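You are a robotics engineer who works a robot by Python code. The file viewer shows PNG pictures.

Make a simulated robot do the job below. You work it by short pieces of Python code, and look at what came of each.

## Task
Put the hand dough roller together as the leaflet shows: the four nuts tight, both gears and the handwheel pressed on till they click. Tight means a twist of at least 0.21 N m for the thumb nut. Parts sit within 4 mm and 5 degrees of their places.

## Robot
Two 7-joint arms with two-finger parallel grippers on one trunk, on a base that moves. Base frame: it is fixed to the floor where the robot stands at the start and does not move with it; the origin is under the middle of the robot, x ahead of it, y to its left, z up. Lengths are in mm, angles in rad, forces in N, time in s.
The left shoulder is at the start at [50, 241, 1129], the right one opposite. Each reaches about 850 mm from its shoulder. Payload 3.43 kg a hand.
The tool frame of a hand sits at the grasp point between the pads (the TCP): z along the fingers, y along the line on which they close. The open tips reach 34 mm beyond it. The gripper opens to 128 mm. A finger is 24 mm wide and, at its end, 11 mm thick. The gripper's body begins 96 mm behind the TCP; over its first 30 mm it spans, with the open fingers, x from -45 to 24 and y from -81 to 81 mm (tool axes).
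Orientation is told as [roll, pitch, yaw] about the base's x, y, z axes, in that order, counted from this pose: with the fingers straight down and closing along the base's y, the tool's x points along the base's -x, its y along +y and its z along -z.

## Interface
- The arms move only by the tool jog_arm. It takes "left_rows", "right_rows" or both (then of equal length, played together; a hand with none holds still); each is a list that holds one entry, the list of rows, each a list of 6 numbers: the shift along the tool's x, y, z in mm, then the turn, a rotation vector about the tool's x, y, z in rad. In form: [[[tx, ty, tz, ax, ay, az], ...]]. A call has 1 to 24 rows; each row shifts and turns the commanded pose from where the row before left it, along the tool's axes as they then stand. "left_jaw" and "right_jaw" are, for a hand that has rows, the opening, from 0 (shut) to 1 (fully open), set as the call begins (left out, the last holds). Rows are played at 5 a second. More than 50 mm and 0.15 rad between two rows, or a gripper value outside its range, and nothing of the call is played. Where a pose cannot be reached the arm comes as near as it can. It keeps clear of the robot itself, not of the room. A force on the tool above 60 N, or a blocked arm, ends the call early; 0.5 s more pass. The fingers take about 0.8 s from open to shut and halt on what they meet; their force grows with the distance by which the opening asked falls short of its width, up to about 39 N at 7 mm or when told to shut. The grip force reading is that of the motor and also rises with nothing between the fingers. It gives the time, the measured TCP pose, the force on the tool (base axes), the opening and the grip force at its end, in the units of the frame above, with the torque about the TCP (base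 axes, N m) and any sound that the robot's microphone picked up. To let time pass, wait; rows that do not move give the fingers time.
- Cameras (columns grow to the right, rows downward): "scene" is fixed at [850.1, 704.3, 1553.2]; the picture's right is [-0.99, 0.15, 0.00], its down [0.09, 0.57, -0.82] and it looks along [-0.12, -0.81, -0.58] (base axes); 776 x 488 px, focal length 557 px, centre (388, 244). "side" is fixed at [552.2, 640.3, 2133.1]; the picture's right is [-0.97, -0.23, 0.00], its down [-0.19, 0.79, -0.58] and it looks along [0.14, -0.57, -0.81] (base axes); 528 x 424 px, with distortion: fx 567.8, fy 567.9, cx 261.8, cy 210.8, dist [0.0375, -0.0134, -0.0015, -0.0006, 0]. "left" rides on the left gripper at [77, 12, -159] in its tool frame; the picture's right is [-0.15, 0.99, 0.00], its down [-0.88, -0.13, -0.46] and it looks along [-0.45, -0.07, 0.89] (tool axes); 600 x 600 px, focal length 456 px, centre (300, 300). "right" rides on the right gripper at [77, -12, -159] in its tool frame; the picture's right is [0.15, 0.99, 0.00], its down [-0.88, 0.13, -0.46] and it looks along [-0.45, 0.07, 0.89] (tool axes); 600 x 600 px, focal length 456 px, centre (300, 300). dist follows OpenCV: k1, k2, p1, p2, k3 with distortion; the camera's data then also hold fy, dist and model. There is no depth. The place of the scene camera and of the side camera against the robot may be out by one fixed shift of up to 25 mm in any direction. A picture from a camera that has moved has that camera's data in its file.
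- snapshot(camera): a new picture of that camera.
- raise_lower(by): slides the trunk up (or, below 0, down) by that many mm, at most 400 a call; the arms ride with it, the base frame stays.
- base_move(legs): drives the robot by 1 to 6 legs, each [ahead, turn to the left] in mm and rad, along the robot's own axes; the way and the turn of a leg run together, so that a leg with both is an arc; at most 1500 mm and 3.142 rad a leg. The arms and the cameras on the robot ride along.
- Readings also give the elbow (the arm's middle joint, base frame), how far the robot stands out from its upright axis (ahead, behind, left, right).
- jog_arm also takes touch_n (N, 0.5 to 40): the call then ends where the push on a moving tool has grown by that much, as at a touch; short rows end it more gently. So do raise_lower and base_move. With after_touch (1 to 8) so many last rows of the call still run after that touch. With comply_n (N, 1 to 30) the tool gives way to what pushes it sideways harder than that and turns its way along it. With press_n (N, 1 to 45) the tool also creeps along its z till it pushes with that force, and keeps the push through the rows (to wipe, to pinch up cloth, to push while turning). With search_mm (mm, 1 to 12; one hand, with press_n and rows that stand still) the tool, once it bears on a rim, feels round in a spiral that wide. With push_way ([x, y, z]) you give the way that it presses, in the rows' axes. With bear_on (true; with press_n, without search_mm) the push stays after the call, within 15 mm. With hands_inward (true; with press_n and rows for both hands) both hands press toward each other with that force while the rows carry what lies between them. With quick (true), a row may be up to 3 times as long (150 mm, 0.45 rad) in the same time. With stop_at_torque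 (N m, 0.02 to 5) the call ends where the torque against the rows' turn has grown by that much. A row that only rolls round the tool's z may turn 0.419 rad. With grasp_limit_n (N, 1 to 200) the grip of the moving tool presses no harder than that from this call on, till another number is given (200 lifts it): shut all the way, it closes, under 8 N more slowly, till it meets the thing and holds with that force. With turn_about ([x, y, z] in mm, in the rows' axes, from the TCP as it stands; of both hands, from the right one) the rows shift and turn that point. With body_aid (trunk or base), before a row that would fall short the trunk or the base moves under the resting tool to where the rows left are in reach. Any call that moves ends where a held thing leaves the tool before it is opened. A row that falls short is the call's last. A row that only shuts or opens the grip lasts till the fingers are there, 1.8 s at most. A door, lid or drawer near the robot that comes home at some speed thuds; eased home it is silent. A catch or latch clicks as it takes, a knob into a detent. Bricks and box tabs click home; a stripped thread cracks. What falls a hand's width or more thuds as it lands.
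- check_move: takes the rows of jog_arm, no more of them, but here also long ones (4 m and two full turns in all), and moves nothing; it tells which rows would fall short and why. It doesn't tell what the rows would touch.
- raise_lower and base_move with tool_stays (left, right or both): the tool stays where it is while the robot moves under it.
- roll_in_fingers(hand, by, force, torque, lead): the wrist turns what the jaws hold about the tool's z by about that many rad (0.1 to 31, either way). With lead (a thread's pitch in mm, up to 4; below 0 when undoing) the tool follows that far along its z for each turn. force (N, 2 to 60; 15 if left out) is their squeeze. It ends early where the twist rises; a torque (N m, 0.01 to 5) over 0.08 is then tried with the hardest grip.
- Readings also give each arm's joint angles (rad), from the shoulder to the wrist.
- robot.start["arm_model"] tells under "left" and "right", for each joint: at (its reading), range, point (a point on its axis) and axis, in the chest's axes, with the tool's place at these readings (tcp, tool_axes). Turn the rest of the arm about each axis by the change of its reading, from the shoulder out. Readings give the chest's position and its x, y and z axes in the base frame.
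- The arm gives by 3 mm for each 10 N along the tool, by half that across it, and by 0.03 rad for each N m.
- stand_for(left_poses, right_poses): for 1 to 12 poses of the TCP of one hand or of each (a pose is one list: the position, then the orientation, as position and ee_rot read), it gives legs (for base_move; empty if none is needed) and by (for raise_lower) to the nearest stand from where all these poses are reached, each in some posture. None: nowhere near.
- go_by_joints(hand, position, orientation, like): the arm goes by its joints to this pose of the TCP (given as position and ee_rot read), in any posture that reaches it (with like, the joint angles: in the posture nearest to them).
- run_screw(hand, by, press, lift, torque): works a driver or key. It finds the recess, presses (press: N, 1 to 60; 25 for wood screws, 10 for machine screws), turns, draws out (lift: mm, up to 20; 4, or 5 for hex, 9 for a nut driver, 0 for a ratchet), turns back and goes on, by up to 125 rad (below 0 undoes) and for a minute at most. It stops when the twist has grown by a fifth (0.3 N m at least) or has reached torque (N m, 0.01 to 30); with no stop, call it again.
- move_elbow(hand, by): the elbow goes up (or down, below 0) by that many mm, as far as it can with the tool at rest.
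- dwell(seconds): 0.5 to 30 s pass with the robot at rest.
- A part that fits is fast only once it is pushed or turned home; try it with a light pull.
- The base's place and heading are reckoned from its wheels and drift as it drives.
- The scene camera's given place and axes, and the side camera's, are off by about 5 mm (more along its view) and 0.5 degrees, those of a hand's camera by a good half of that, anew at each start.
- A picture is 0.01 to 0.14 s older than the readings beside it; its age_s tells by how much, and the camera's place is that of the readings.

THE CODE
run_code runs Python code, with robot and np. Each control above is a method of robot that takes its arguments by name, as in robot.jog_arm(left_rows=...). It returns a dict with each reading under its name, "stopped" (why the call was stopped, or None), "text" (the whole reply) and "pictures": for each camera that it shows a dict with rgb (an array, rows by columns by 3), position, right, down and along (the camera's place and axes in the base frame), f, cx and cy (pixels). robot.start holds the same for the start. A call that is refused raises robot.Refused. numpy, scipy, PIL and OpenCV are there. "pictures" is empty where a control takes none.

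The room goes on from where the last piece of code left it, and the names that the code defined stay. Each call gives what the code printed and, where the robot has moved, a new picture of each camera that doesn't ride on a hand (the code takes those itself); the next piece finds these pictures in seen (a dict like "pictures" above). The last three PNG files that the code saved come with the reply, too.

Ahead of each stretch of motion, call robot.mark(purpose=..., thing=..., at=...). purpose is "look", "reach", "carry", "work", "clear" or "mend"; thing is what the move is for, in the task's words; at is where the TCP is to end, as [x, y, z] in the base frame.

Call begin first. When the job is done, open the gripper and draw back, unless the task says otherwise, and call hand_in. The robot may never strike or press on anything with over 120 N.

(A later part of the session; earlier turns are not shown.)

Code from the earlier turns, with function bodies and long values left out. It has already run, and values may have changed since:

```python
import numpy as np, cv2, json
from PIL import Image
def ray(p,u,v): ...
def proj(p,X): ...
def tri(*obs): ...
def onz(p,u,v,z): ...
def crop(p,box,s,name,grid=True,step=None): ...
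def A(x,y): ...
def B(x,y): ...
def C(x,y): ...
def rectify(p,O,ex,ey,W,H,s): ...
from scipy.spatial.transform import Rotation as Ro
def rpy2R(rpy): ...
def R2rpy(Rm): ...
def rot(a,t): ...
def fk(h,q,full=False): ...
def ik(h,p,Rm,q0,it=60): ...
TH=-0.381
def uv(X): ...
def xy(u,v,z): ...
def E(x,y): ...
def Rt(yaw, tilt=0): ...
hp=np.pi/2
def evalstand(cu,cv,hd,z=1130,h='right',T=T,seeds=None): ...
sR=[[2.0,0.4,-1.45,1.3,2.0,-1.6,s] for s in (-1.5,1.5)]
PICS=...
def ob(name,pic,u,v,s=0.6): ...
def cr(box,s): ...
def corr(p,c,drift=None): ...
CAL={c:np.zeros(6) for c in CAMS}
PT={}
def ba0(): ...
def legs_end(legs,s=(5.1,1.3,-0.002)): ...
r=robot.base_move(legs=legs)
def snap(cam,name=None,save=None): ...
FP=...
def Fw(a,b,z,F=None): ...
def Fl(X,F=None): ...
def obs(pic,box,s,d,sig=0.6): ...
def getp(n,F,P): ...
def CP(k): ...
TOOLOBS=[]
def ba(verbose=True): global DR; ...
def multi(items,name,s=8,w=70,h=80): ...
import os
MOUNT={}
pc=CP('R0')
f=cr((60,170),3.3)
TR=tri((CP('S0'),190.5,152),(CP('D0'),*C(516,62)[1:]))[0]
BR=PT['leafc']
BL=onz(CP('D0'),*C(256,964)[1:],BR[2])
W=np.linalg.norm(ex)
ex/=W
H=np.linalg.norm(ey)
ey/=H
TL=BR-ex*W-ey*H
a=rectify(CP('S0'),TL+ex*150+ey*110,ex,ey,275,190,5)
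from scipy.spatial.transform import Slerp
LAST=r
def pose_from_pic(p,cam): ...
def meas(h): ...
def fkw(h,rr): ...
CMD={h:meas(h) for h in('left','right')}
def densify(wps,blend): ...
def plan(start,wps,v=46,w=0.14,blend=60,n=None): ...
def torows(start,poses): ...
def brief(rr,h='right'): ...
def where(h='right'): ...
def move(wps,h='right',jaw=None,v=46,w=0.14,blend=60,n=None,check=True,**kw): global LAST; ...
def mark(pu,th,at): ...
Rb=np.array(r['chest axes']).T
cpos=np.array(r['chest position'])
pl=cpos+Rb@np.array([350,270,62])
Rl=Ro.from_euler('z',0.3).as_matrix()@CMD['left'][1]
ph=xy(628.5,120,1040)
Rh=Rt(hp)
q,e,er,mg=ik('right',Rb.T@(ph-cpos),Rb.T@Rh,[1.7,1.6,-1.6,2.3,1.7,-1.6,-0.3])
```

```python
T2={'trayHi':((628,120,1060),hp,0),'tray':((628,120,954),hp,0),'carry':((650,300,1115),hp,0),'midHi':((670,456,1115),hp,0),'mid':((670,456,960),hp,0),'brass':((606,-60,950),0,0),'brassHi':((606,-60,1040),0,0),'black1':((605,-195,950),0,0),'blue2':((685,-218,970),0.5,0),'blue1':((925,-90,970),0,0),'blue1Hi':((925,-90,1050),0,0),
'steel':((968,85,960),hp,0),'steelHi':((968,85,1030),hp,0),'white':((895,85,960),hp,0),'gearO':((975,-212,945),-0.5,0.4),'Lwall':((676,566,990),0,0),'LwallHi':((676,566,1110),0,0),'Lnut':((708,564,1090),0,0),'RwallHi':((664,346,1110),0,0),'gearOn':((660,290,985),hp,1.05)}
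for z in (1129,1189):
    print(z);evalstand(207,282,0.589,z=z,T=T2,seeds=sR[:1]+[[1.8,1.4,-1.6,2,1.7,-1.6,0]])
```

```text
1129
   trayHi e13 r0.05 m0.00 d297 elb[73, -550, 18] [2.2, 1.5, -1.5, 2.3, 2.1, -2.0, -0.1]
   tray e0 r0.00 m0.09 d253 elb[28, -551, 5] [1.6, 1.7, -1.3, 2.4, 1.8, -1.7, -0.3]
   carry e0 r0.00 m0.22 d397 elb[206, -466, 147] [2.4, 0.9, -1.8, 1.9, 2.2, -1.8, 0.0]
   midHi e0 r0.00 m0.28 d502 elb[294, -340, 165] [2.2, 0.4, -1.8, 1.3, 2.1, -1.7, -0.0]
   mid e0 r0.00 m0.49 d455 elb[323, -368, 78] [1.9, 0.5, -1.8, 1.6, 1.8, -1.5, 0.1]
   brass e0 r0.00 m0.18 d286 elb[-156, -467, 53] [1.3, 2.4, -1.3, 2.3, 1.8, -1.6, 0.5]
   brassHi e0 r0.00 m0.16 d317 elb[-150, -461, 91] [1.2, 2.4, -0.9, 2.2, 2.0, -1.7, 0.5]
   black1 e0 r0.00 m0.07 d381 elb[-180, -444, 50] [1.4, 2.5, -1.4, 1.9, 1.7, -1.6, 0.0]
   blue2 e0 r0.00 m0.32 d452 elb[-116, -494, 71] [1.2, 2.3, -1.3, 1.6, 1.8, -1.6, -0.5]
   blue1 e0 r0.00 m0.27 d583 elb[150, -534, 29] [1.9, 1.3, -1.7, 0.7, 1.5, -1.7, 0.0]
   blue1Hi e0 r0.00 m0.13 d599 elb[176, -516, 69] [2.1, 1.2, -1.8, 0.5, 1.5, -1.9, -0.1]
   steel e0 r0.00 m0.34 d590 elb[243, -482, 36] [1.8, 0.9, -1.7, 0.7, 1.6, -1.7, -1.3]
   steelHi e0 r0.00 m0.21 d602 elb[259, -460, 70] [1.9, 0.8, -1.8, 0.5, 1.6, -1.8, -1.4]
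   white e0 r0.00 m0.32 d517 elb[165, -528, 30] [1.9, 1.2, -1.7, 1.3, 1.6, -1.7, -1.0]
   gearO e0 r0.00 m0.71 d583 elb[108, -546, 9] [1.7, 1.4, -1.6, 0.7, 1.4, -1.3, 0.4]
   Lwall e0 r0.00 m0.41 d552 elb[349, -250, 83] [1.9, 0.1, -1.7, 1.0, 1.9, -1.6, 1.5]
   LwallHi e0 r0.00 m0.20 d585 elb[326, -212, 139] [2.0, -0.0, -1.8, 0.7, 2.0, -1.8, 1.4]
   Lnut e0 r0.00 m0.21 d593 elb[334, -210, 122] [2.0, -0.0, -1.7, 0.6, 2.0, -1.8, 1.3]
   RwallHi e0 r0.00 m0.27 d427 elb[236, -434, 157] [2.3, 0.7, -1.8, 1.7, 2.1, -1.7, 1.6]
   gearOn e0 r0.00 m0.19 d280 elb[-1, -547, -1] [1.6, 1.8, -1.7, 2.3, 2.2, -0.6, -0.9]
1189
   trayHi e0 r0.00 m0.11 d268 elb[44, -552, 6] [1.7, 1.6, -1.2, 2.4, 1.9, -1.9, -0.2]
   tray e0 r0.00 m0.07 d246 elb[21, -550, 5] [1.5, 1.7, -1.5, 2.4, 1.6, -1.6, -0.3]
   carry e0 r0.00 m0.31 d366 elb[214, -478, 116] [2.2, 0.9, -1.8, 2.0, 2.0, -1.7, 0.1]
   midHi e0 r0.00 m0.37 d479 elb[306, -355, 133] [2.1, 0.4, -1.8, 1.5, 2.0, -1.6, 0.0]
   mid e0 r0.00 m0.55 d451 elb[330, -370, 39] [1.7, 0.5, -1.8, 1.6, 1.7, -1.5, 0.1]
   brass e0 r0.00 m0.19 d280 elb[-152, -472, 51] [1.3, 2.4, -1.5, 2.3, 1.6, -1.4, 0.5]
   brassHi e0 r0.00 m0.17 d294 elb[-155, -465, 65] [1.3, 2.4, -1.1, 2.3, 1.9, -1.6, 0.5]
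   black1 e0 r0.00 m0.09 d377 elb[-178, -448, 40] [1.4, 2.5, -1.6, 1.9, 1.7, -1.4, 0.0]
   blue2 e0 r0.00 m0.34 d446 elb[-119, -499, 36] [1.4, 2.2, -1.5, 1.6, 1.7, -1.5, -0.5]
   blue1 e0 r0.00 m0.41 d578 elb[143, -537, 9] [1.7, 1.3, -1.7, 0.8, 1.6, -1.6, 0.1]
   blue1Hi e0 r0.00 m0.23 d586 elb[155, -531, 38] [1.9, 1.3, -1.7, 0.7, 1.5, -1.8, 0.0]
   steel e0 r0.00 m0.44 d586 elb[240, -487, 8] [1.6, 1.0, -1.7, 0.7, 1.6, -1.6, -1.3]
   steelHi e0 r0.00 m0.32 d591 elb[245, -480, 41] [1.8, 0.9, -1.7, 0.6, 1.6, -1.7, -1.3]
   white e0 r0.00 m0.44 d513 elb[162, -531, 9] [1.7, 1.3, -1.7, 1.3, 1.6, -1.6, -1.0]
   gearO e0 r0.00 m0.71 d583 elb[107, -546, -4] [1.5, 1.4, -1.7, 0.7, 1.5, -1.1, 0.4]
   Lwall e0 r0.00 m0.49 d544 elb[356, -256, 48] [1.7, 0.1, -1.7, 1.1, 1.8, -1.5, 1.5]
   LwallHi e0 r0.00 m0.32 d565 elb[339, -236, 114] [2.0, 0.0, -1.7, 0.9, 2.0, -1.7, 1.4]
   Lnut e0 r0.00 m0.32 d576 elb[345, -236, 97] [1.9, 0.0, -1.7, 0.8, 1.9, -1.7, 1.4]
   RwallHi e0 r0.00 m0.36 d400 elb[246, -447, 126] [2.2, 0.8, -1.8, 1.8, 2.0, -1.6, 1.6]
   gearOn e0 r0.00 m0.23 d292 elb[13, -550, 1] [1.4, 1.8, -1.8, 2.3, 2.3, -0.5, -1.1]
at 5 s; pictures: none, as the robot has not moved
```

```python
mark('clear','left hand, away from the frame',pl)
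move([(pl,Rl)],h='left')
ph=xy(628.5,120,1045)
mark('reach','tray',ph)
r=robot.raise_lower(by=60);brief(r)
r=robot.go_by_joints(hand='right',position=[float(x) for x in ph],orientation=[float(x) for x in R2rpy(Rh)],like=[1.7,1.6,-1.3,2.4,1.85,-1.85,-0.2]);print(r['text']);LAST=r
CMD['right']=(ph,Rh);where();CMD['left']=meas('left')
snap('right','R2','a.png');
```

```text
t7.2 left F[0.7 0.  0. ] M[-0.03, 0.0, 0.01] w127.9 g0.1 q[ 2.55  0.91 -1.83  1.75  2.27 -1.97  1.21] chest z1129.0 stop=None ["left joints allow a turn about the tool's z of: [4.189, -1.92]"]
   at uv[ 348.3  699.  1188.9] frame[-330.9  221.  1188.9] meas-cmd[-1.8 -2.6 -2.2] rot[ 0.0017 -0.0022  0.    ]
t8.5 right F[-0.2  0.3  0.3] M[0.04, 0.02, 0.0] w128.1 g0.2 q[-0.28  2.56  0.89  1.4   2.51 -1.95  0.63] chest z1188.7 stop=None []
clock: 12.6
left_position: [584.1, 520.9, 1249.4]
left_ee_rot: [0.004, -0.002, 0.511]
left_contact_force: [-0.4, 0.1, 0.1]
left_moment: [0.0, -0.03, 0.0]
left_width: 127.9
left_grip_force: 0.1
left_joint angles: [2.553, 0.904, -1.833, 1.752, 2.267, -1.97, 1.211]
left_elbow: [368.2, 683.6, 1358.4]
right_position: [628.5, -122.8, 1044.6]
right_ee_rot: [0.0, 0.003, 1.19]
right_contact_force: [0.4, 0.2, 0.1]
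right_moment: [0.02, 0.03, 0.02]
right_width: 128.1
right_grip_force: 0.0
right_joint angles: [1.567, 1.679, -1.175, 2.388, 1.864, -1.836, -0.236]
right_elbow: [447.6, -344.4, 1195.1]
trunk travel left (down, up): [-360.0, 41.0]
robot x, y, heading: [297.2, 185.0, 0.208]
stands out: [395.0, 280.0, 541.0, 615.0]
chest position: [299.2, 185.6, 1188.6]
chest axes: [[0.9784, 0.2068, 0.0002], [-0.2068, 0.9784, 0.0], [-0.0001, -0.0001, 1.0]]
   at uv[ 628.4  120.3 1043.6] frame[ -19.5 -341.5 1043.6] meas-cmd[ 0.1  0.3 -1.4] rot[-0.002  -0.0006  0.0029]
at 13 s; pictures: scene, side, a.png
```

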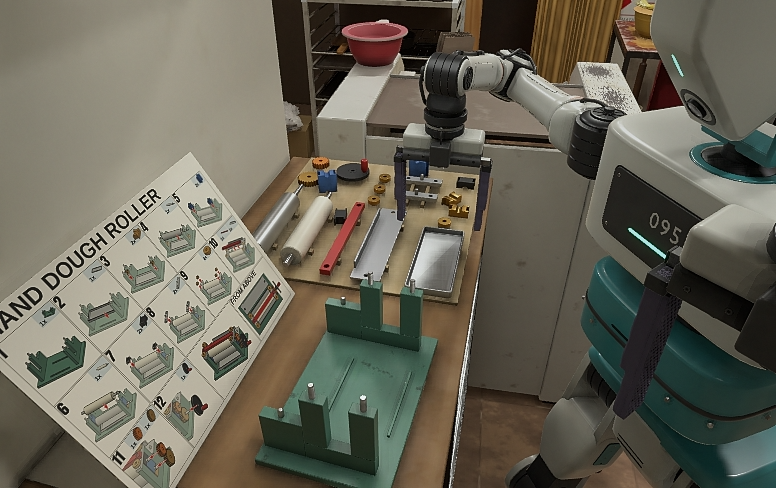

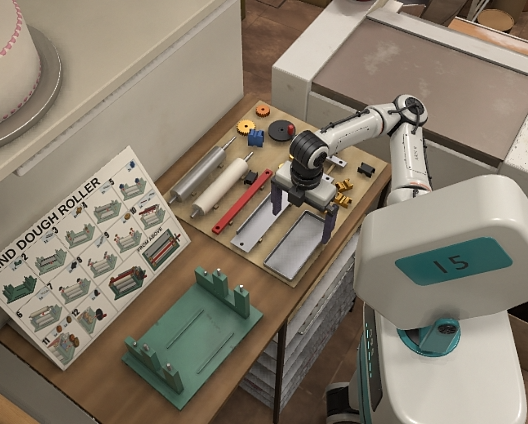

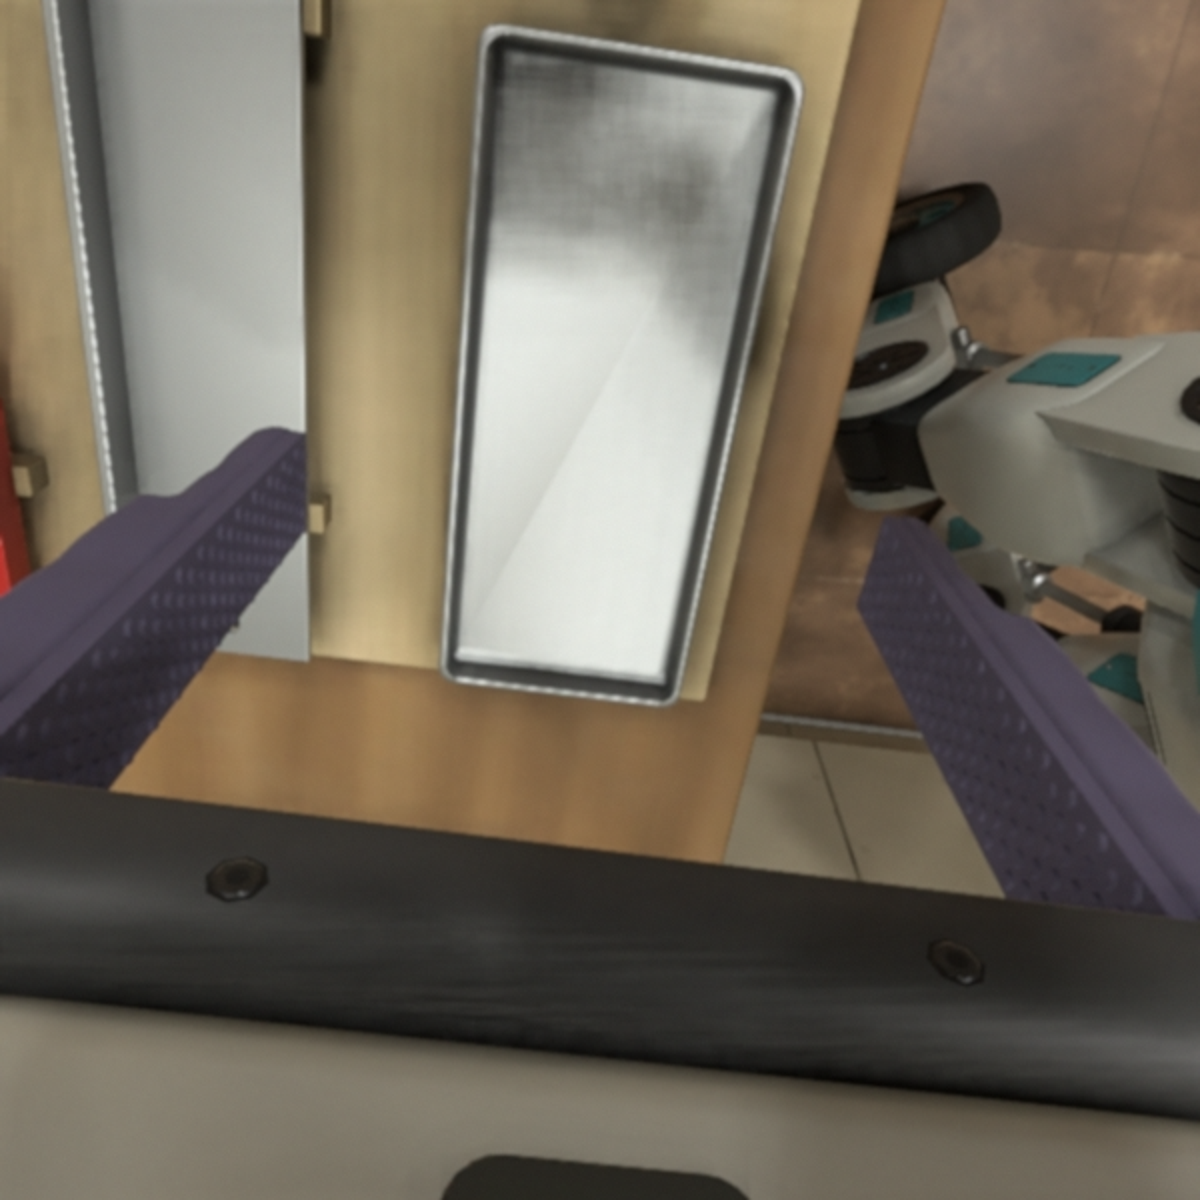

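```python
def ortho(p,c,half,z,s=6,frame='uv',step=10,marks=()):
    # top view: up = +u (or +a), left = +v (or +b); c=(u,v) centre, half=(hu,hv)
    p=CP(p) if isinstance(p,str) else p
    hu,hv=half if hasattr(half,'__len__') else (half,half)
    vv,uu=np.meshgrid(c[1]+hv-(np.arange(int(2*hv*s))+0.5)/s,c[0]+hu-(np.arange(int(2*hu*s))+0.5)/s)
    g=(lambda a,b:xy(a,b,z)) if frame=='uv' else (lambda a,b:Fw(a,b,z))
    O=g(0,0);X=O+uu[...,None]*(g(1,0)-O)+vv[...,None]*(g(0,1)-O)
    q=proj(p,X.reshape(-1,3)).reshape(uu.shape+(2,)).astype(np.float32)
    im=cv2.remap(p['rgb'],q[...,0],q[...,1],cv2.INTER_CUBIC)
    px=lambda a,b:(int(round((c[1]+hv-b)*s-0.5)),int(round((c[0]+hu-a)*s-0.5)))
    for a in range(int(np.ceil((c[0]-hu)/step))*step,int(c[0]+hu)+1,step):
        y=px(a,0)[1];cv2.putText(im,str(a),(2,y+4),0,0.38,(255,255,0),1)
        for b in range(int(np.ceil((c[1]-hv)/step))*step,int(c[1]+hv)+1,step):
            x,y=px(a,b);cv2.drawMarker(im,(x,y),(0,255,255),cv2.MARKER_CROSS,4,1)
    for b in range(int(np.ceil((c[1]-hv)/step))*step,int(c[1]+hv)+1,step):
        cv2.putText(im,str(b),(px(0,b)[0]-12,12),0,0.38,(255,255,0),1)
    for m in marks:
        if len(m)==3 and np.isscalar(m[0]): cv2.circle(im,px(m[0],m[1]),int(round(m[2]*s)),(255,0,255),1,cv2.LINE_AA)
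        else: cv2.polylines(im,[np.array([px(*t) for t in m])],True,(255,0,255),1,cv2.LINE_AA)
    return im
def save(name,*ims,ax=1):
    n=max(i.shape[1-ax] for i in ims)
    ims=[np.pad(i,((0,n-i.shape[0]),(0,3),(0,0)) if ax==1 else ((0,3),(0,n-i.shape[1]),(0,0))) for i in ims]
    Image.fromarray(np.concatenate(ims,ax)).save(name)
obs('R2',(0,0),2,{'boardc2':(707,700),'platec':(310,661)})
obs('R1',(0,0),4,{'platec':(864,623)});ob('platec',*(('D0',)+B(489,815)[1:]))
ba()
print(uv(PT['boardc2']),uv(PT['platec']))
save('a.png',ortho('R2',(628,120),(55,115),926,5.5),ortho('R1',(628,120),(55,115),926,5.5),ax=0)
```

```text
scene [ 6.0853 -7.5794  0.6867  0.0005 -0.0026  0.0001]
side [ 8.664   1.0726  3.7502 -0.0003  0.0029 -0.0035]
left [ 2.8208 -2.2945  0.5701 -0.0022  0.0069 -0.002 ]
right [ 3.667  -1.8373  1.4016 -0.0036 -0.0102 -0.0002]
drift [-1.1168  1.4773  0.0058] rms 0.6
{'x': 790.4, 'y': 179.3, 'psi': -0.4349, 'zb': 920.6, 'bw': 110.1, 'tw': 7.4, 'sa': 16.0, 'pa': 46.5, 'zp': 1033.3, 'zs': 951.4, 'zsh': 982.6, 'ae': 105.8, 'st': 32.0, 'zst': 1054.8, 'ap': 77.6, 'zpin': 994.2, 'af': -69.8, 'ab': 108.7, 'bl': 139.6, 'ra': 46.1, 'rb': 59.4, 'zr': 925.8}
  out ('boardc2', 'R0') [-0.3 -3.3]
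  out ('=pa,bw-tw,zsh', 'R1') [ 1.9 -1.6]
[572.36364356 223.9246989  913.72354429] [714.64275682 217.92694145 930.74612137]
at 13 s; pictures: a.png
```

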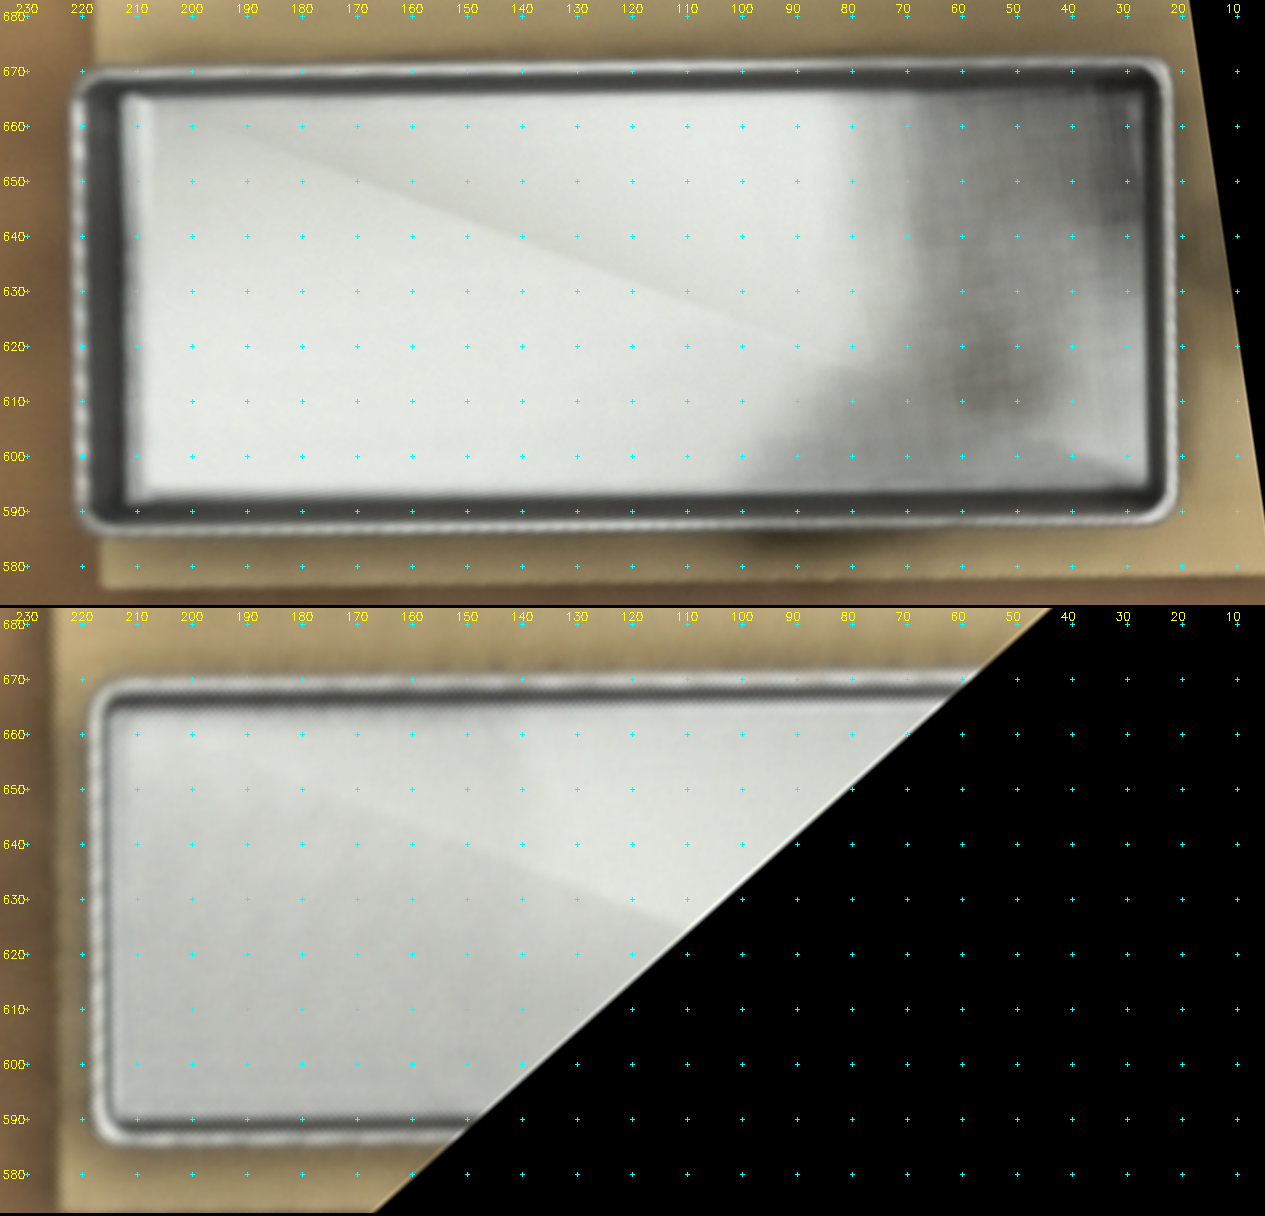

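```python
def grip(w=0,h='right',lim=None,n=1):
    global LAST
    kw={h+'_rows':[[[0]*6]*n],h+'_jaw':w/128}
    if lim: kw['grasp_limit_n']=lim
    LAST=robot.jog_arm(**kw);brief(LAST,h);return LAST
pg=xy(629.2,120,956);Rg=Rt(hp+0.010)
mark('reach','tray',pg)
move([(pg,Rg)],jaw=104,v=35)
grip(0,lim=25)
where();snap('right','R3','a.png');
```

```text
t13.9 right F[-0.8 -0.4  3.3] M[-0.04, -0.18, -0.03] w103.9 g0.0 q[ 1.41  1.74 -1.4   2.44  1.6  -1.56 -0.28] chest z1186.6 stop=None ["right joints allow a turn about the tool's z of: [3.142, -2.618]"]
   at uv[629.3 121.3 955.7] frame[ -19.5 -340.6  955.7] meas-cmd[ 0.5  1.2 -0.3] rot[-0.0033  0.0008  0.0013]
t17.9 right F[ 0.1 -0.7  4.7] M[0.04, 0.01, 0.0] w2.1 g35.2 q[ 1.4   1.74 -1.4   2.45  1.6  -1.56 -0.28] chest z1186.5 stop=None ["right joints allow a turn about the tool's z of: [3.142, -2.618]"]
   at uv[628.5 120.7 955.1] frame[ -20.2 -341.3  955.1] meas-cmd[-0.4  0.9 -0.9] rot[-0.0013 -0.0012 -0.0035]
at 18 s; pictures: scene, side, a.png
```

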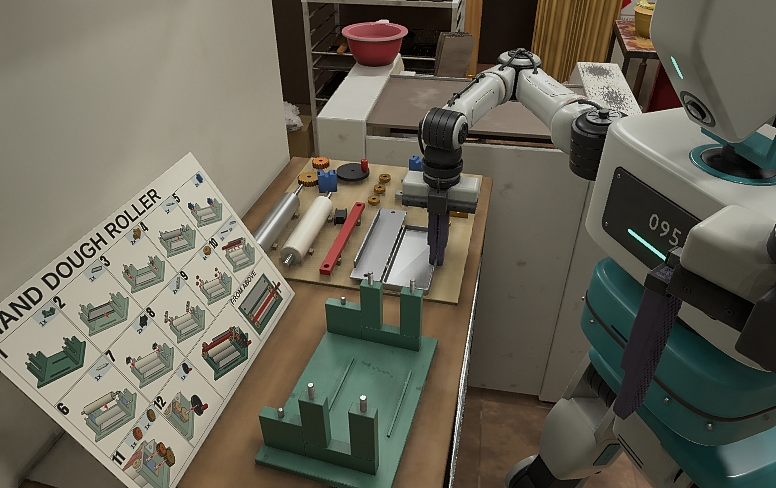

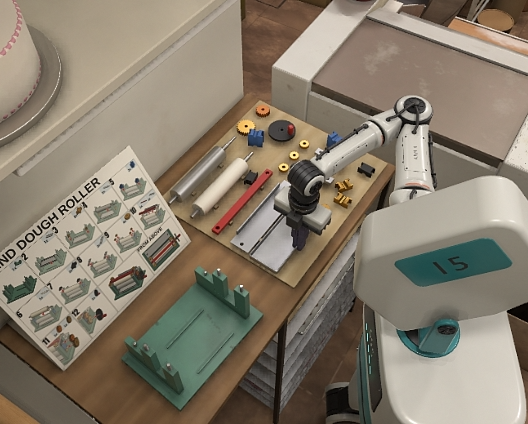

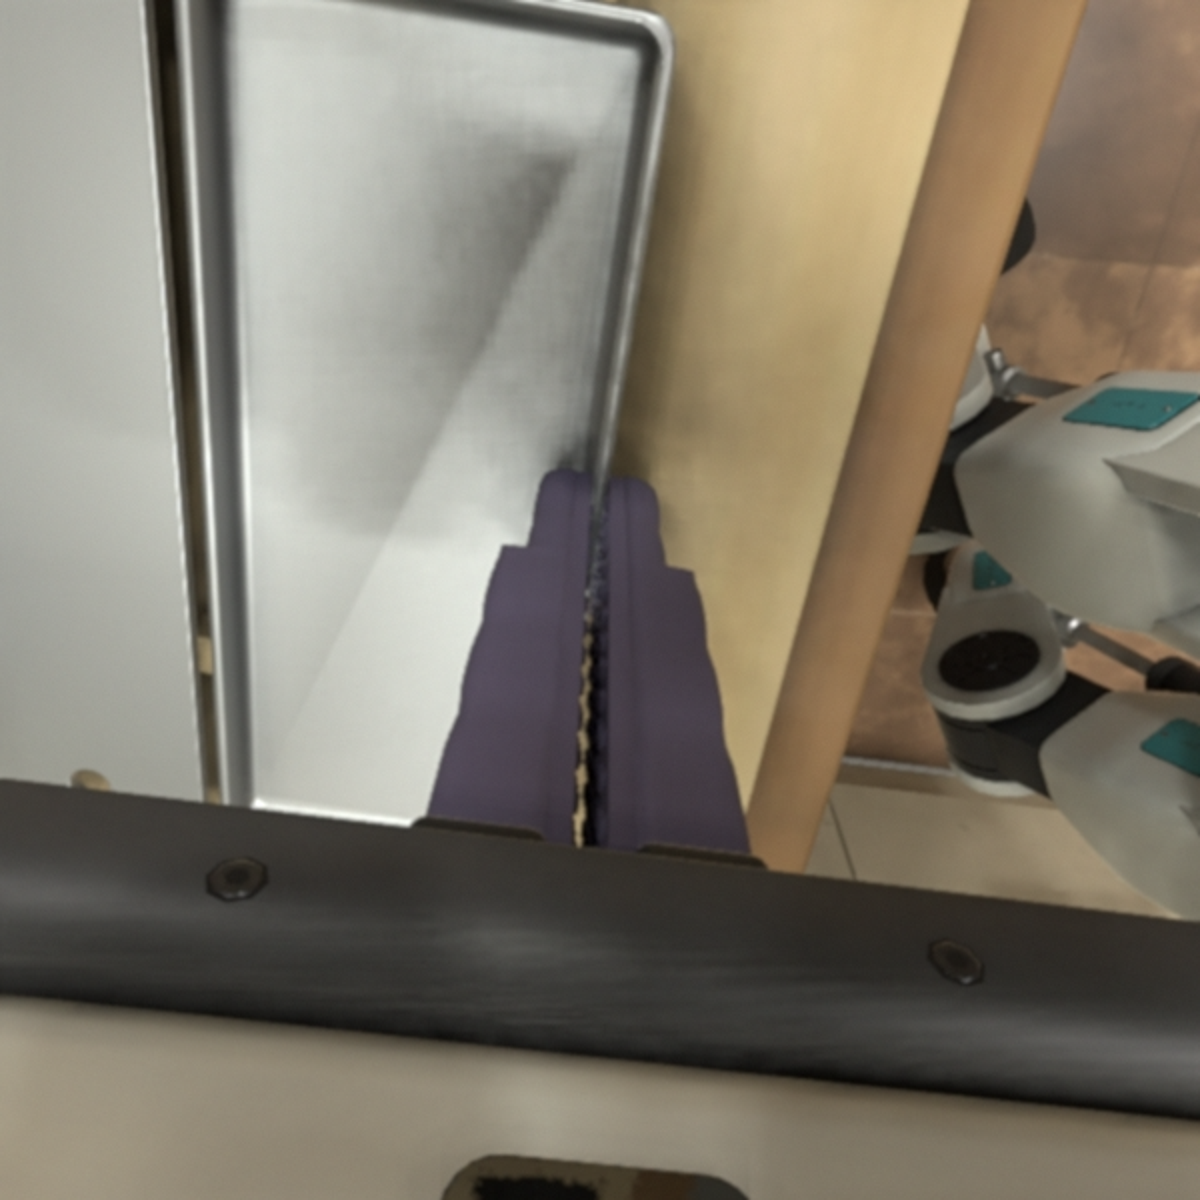

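```python
S1=snap('scene','S1');D1=snap('side','D1')
p,Rm=meas('right')
for k,box in (('S1',(370,200,480,310)),('D1',(240,190,340,290))):
    print(k,proj(CP(k),[p+Rm@np.array([a,b,34]) for a in (12,-12) for b in (-8,8)]).round(1).tolist())
crop(S1,(370,200,480,310),6,'t.png');a=np.array(Image.open('t.png'));crop(D1,(240,190,350,300),6,'t.png');b=np.array(Image.open('t.png'));os.remove('t.png')
save('a.png',a,b)
save('b.png',ortho('R3',(680,120),(75,115),930,5.5))
crop(PICS['R3'],(250,200,350,320),8,'c.png')
```

```text
S1 [[432.2, 256.1], [440.4, 257.3], [430.1, 263.5], [438.5, 264.6]]
D1 [[297.8, 239.8], [303.1, 242.9], [292.6, 246.4], [297.9, 249.5]]
at 18 s; pictures: a.png, b.png, c.png
```

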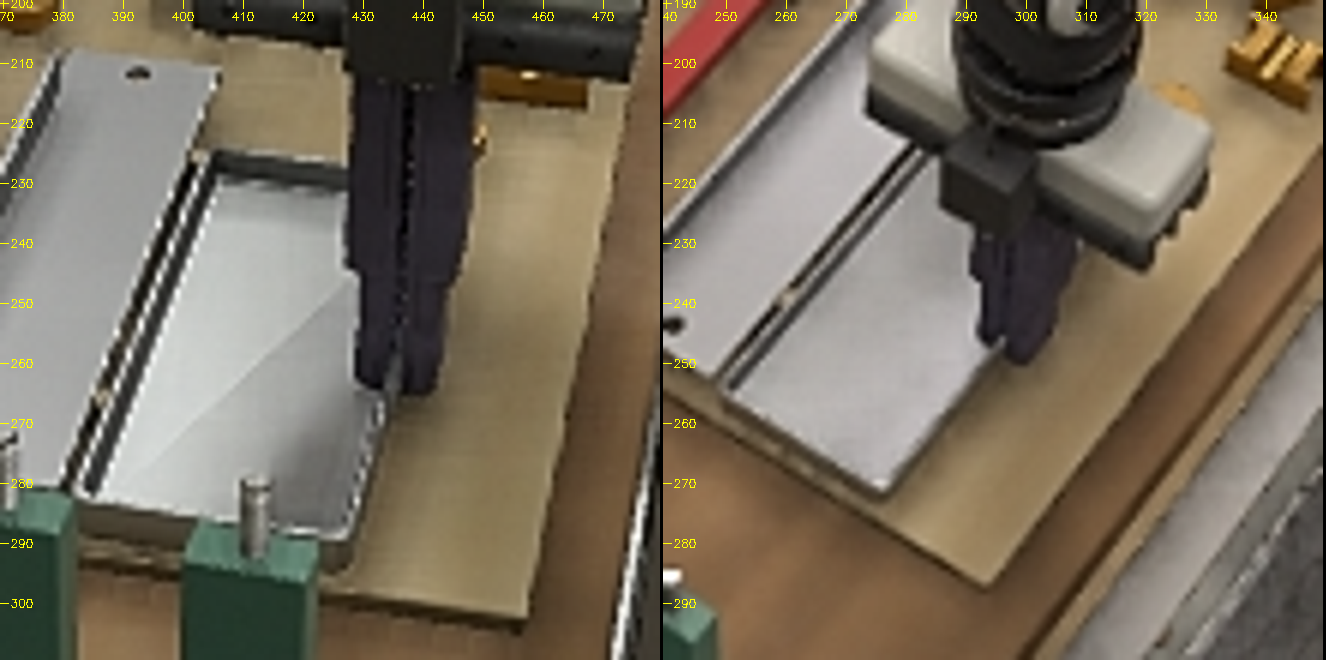

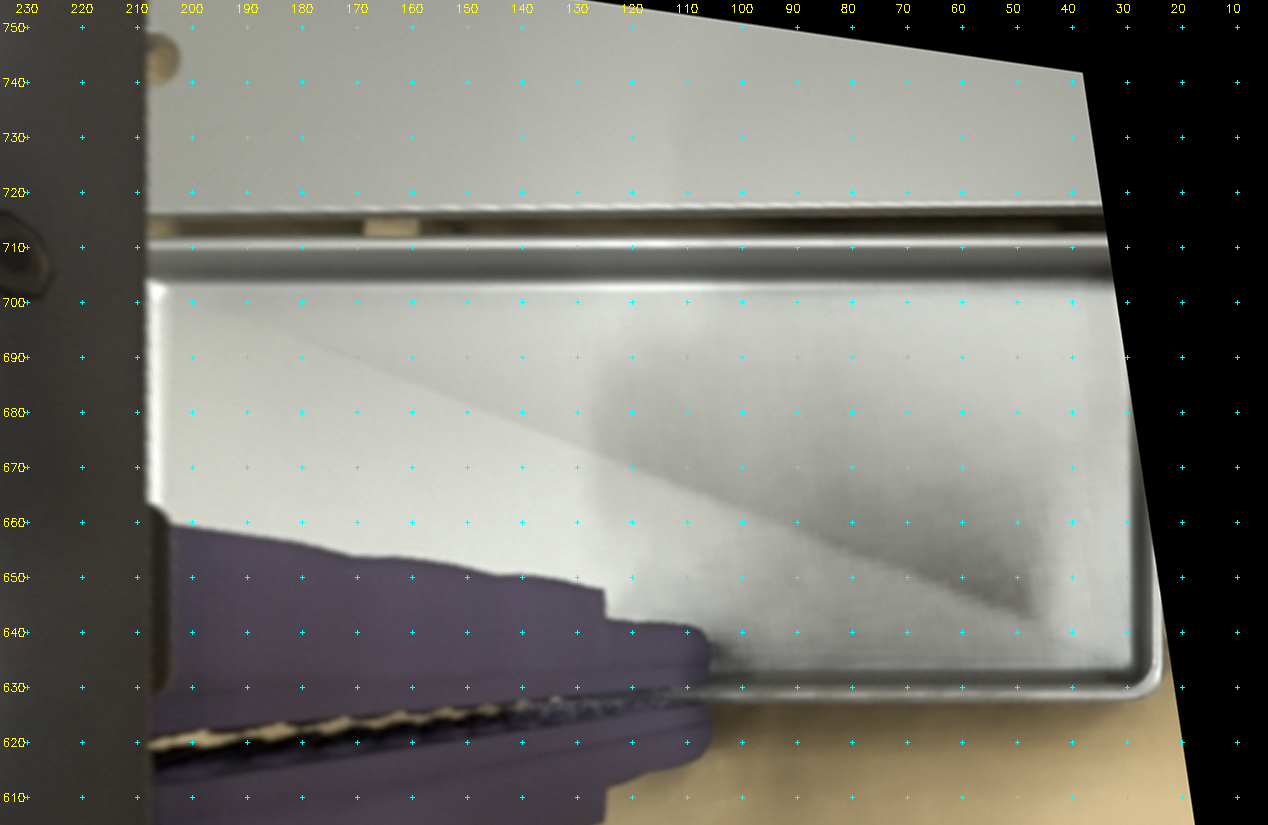

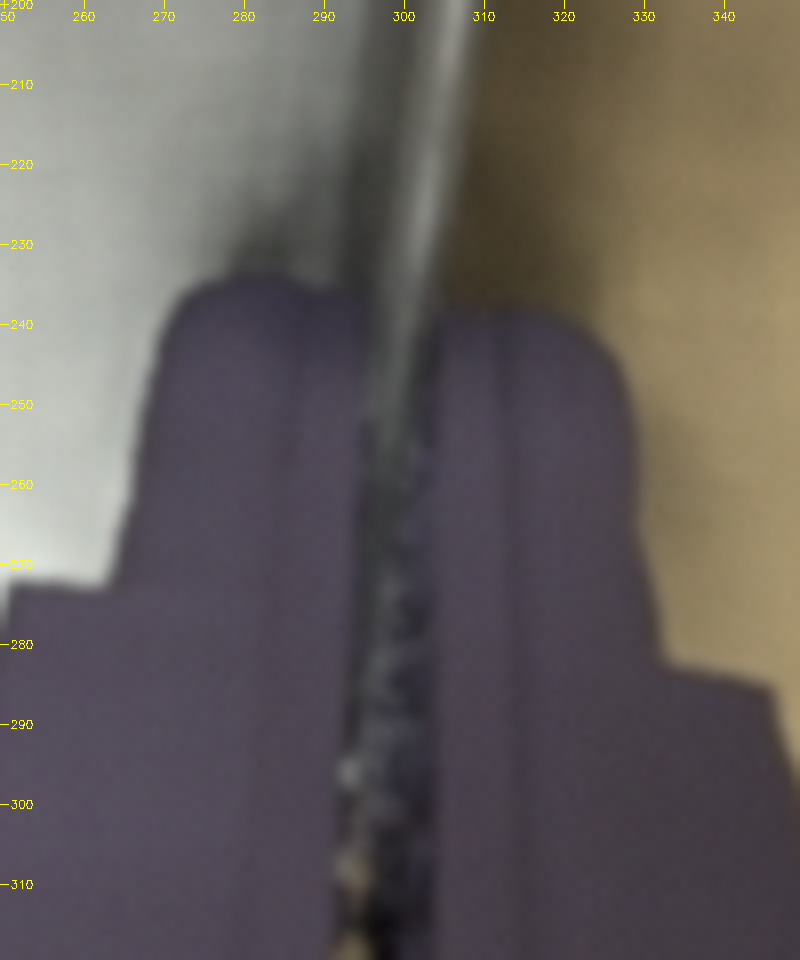

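```python
pg2=xy(627,124,1000)
mark('carry','tray',Fw(-42,0,960))
move([(pg2,Rg)],v=20)
S2=snap('scene','S2');snap('right','R4','b.png')
crop(S2,(350,170,500,310),7,'a.png')
```

```text
t19.2 right F[ 0.5  0.  -1.9] M[0.02, 0.06, 0.03] w2.5 g24.2 q[ 1.48  1.71 -1.26  2.44  1.74 -1.7  -0.25] chest z1187.6 stop=None ["right joints allow a turn about the tool's z of: [3.142, -2.618]"]
   at uv[627.6 124.4 998. ] frame[ -21.3 -337.7  998. ] meas-cmd[ 0.7  0.1 -2. ] rot[-0.0023 -0.001  -0.0035]
at 19 s; pictures: scene, side, b.png, a.png
```

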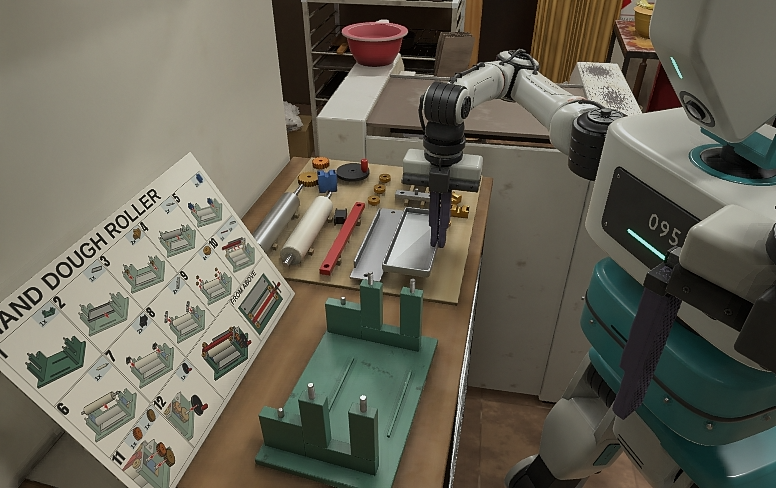

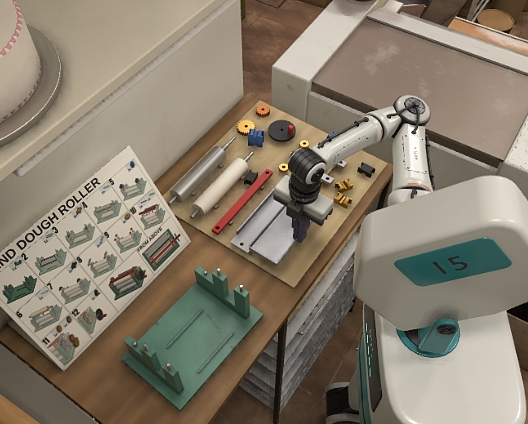

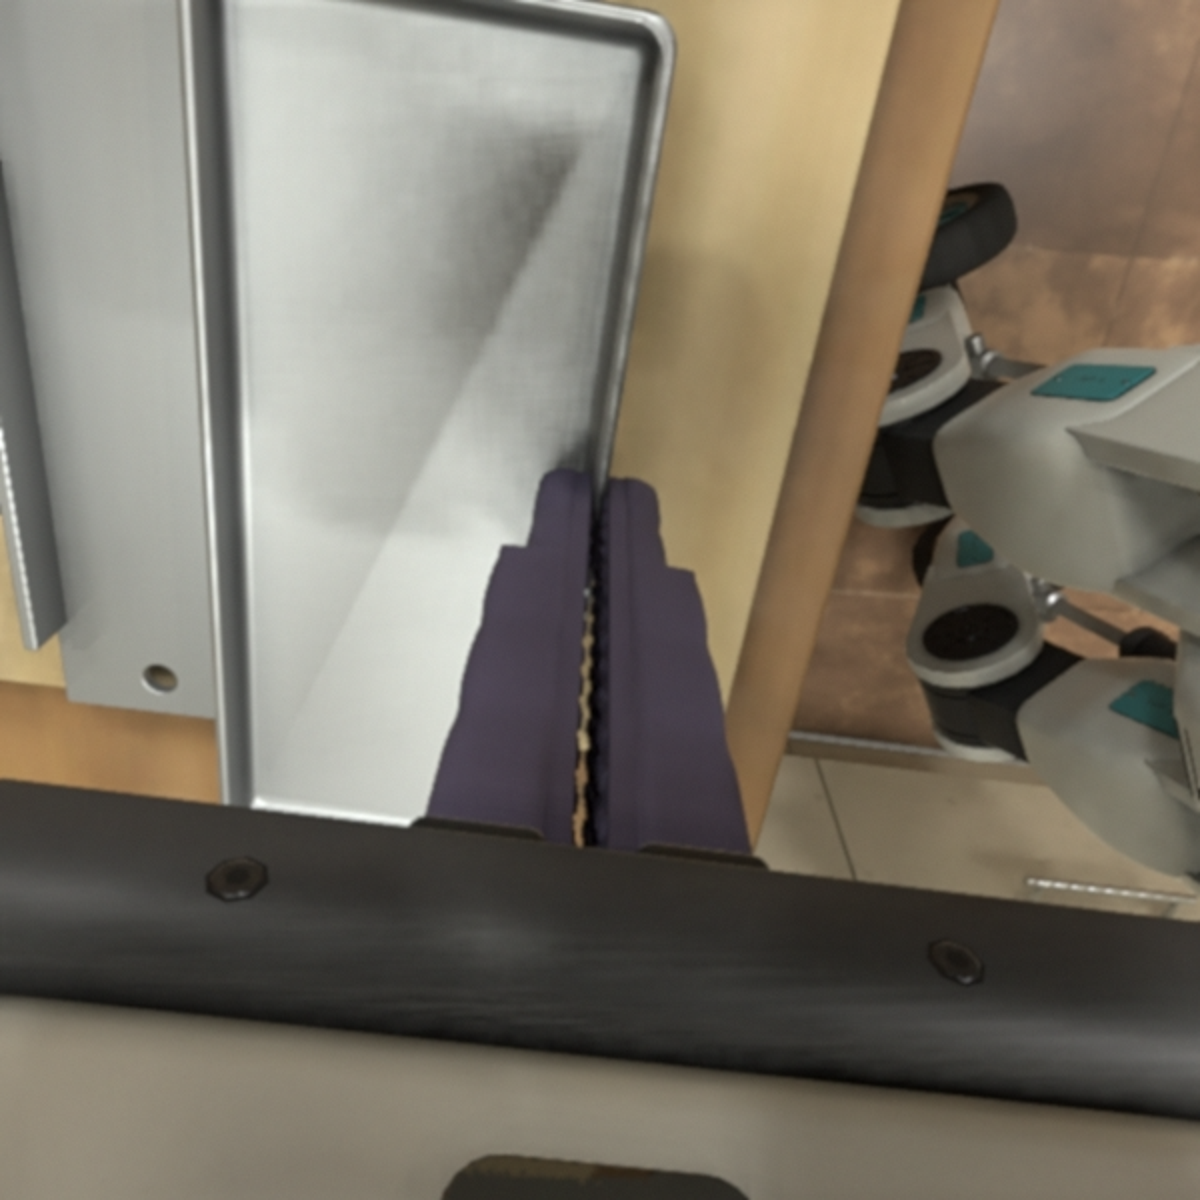

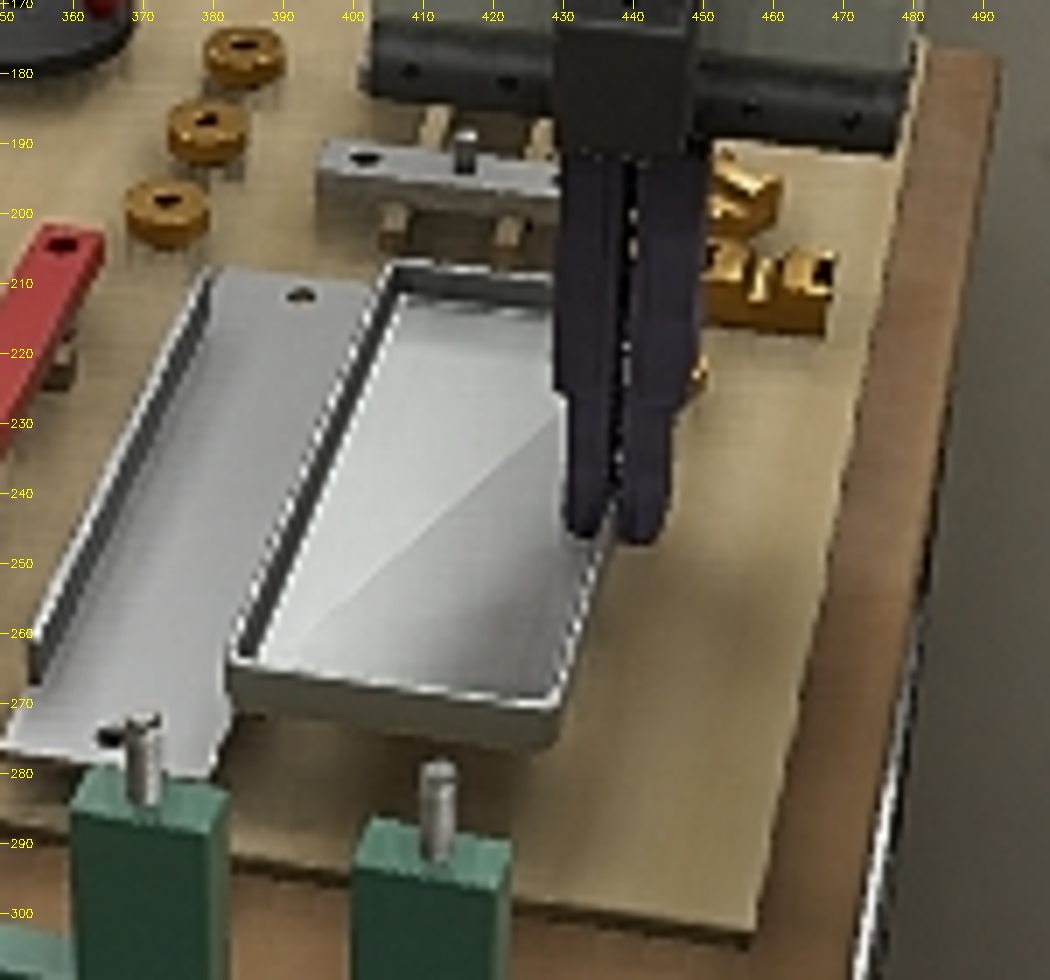

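```python
obs('R4',(0,0),2,{'plate2':(160,678)})
def Rf(yaw,tilt=0): return Rt(FP['psi']-TH+yaw,tilt)
ph=Fw(-41.3,-1.8,1105)
mark('carry','tray',Fw(-41.3,-1.8,958))
move([(xy(625,150,1120),Rg),(Fw(-41.3,-30,1120),Rf(hp)),(ph,Rf(hp))],blend=[60,30])
snap('right','R5','b.png');snap('scene','S3');
```

```text
t21.9 right F[ 0.4  0.  -1. ] M[0.05, 0.03, -0.01] w2.5 g24.1 q[ 1.87  0.43 -1.48  1.6   1.85 -1.77  0.29] chest z1189.6 stop=None ["right joints allow a turn about the tool's z of: [2.793, -3.316]"]
   at uv[ 626.1  463.9 1105.5] frame[ -41.1    1.3 1105.5] meas-cmd[1.5 2.8 0.5] rot[-0.0027 -0.0037 -0.0025]
at 22 s; pictures: scene, side, b.png
```

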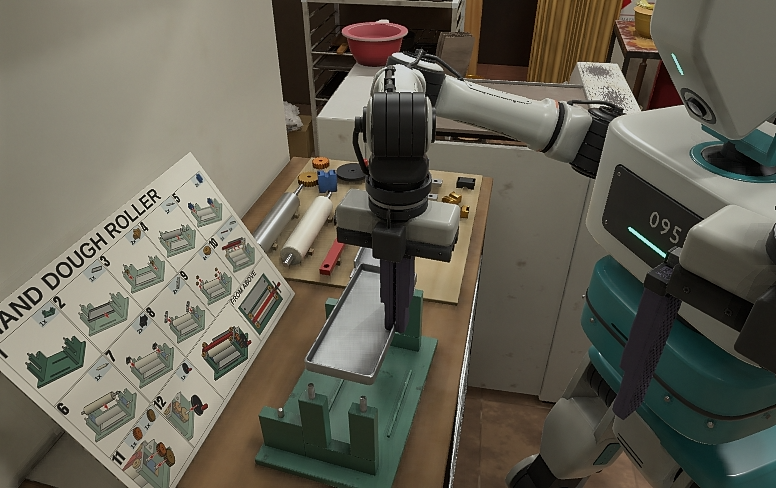

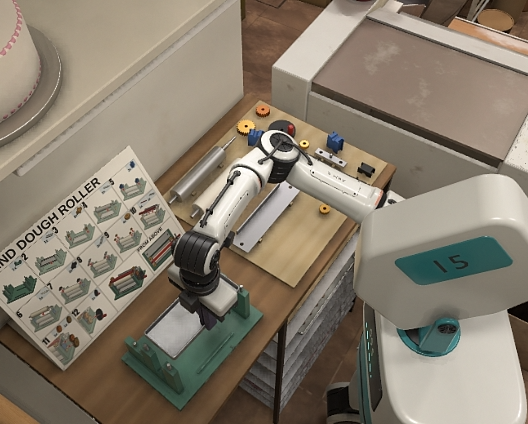

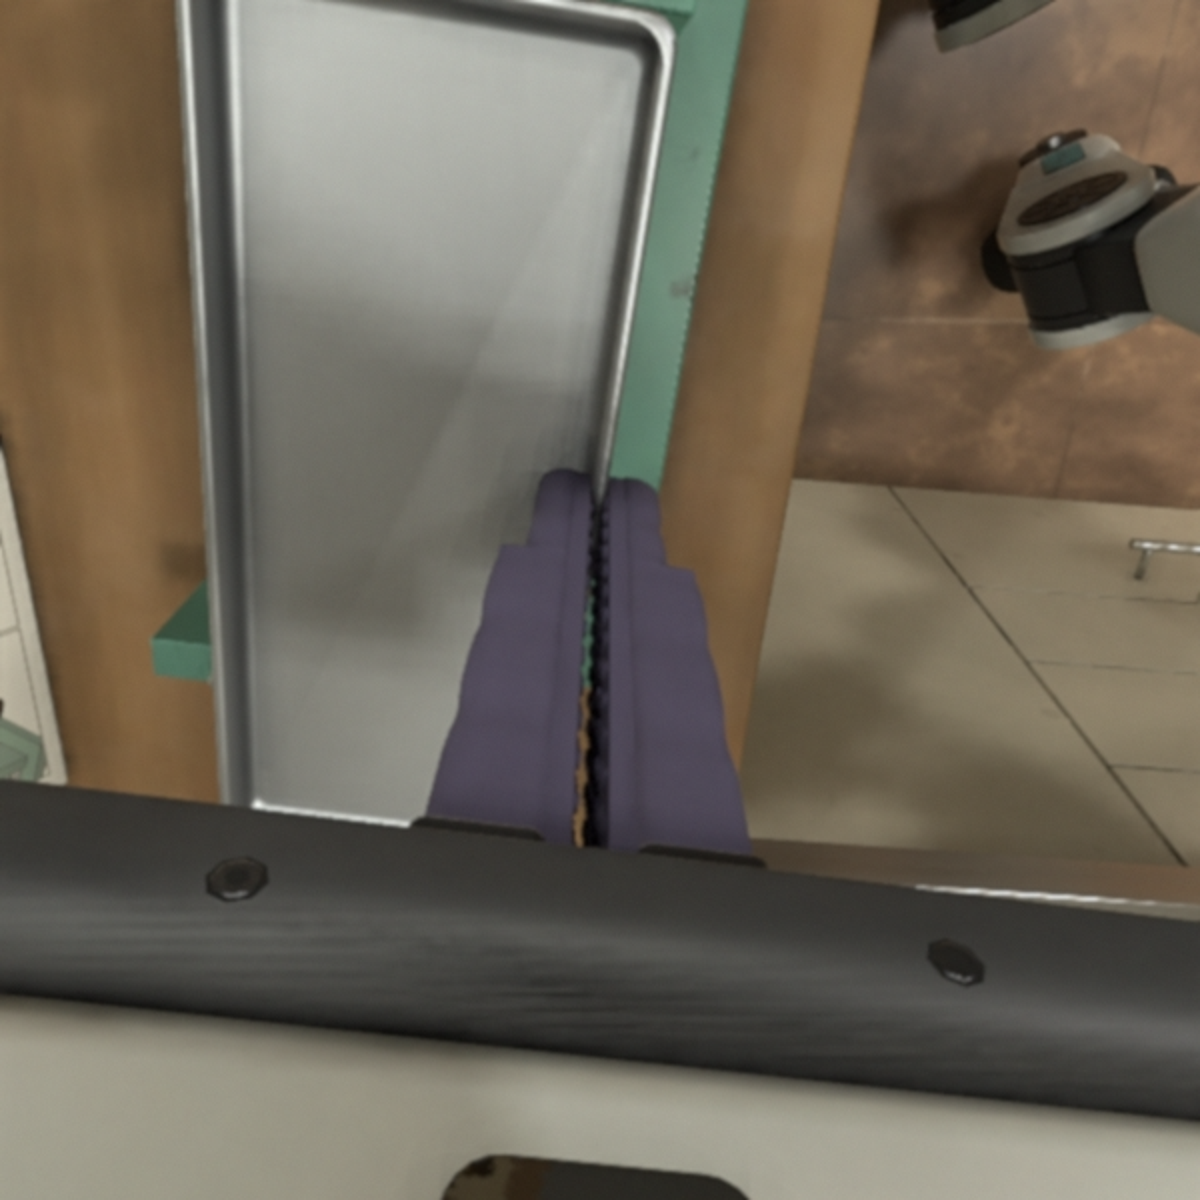

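```python
def box_edges(a0,a1,b0,b1,z0,z1,g=Fw):
    c=lambda i,j,k:g((a0,a1)[i],(b0,b1)[j],(z0,z1)[k]);E_=[]
    for i in(0,1):
        for j in(0,1): E_+=[(c(0,i,j),c(1,i,j)),(c(i,0,j),c(i,1,j)),(c(i,j,0),c(i,j,1))]
    return E_
def circ(c,rad,n=(0,0,1),N=24):
    n=np.array(n,float);n/=np.linalg.norm(n);e1=np.cross(n,[1,0.1,0.05]);e1/=np.linalg.norm(e1);e2=np.cross(n,e1)
    P=[c+rad*(np.cos(t)*e1+np.sin(t)*e2) for t in np.linspace(0,2*np.pi,N+1)];return list(zip(P[:-1],P[1:]))
def frame_edges():
    F=FP;E_=box_edges(F['af'],F['ab'],-F['bl'],F['bl'],F['zb'],F['zb'])
    for s in(-1,1):
        b0,b1=s*F['bw']-F['tw'],s*F['bw']+F['tw']
        E_+=box_edges(-F['pa'],-F['sa'],b0,b1,F['zp'],F['zp'])+box_edges(F['sa'],F['pa'],b0,b1,F['zp'],F['zp'])+box_edges(F['pa'],F['ae'],b0,b1,F['zsh'],F['zsh'])+box_edges(-F['sa'],F['sa'],b0,b1,F['zs'],F['zs'])
        E_+=circ(Fw(F['st'],s*F['bw'],F['zst']),4)+circ(Fw(-F['st'],s*F['bw'],F['zst']),4)+circ(Fw(F['ap'],s*F['bw'],F['zpin']),3)
        E_+=box_edges(s*F['ra']-1.5,s*F['ra']+1.5,-F['rb'],F['rb'],F['zr'],F['zr'])
    return E_
def over(k,edges,box=(0,0,600,440),s=2,name=None,col=(255,0,255)):
    p=CP(k);crop(p,box,s,'t.png');im=np.array(Image.open('t.png'));os.remove('t.png')
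    for a,b in edges:
        if min((a-p['position'])@p['along'],(b-p['position'])@p['along'])<10: continue
        q=(proj(p,[a,b])-np.array(box[:2])+0.5)*s-0.5
        if np.abs(q).max()<2e4: cv2.line(im,tuple((q[0]*16).astype(int)),tuple((q[1]*16).astype(int)),col,1,cv2.LINE_AA,4)
    if name: Image.fromarray(im).save(name)
    return im
over('R5',frame_edges(),(50,0,400,360),3.4,'a.png');
```

```text
at 22 s; pictures: a.png
```

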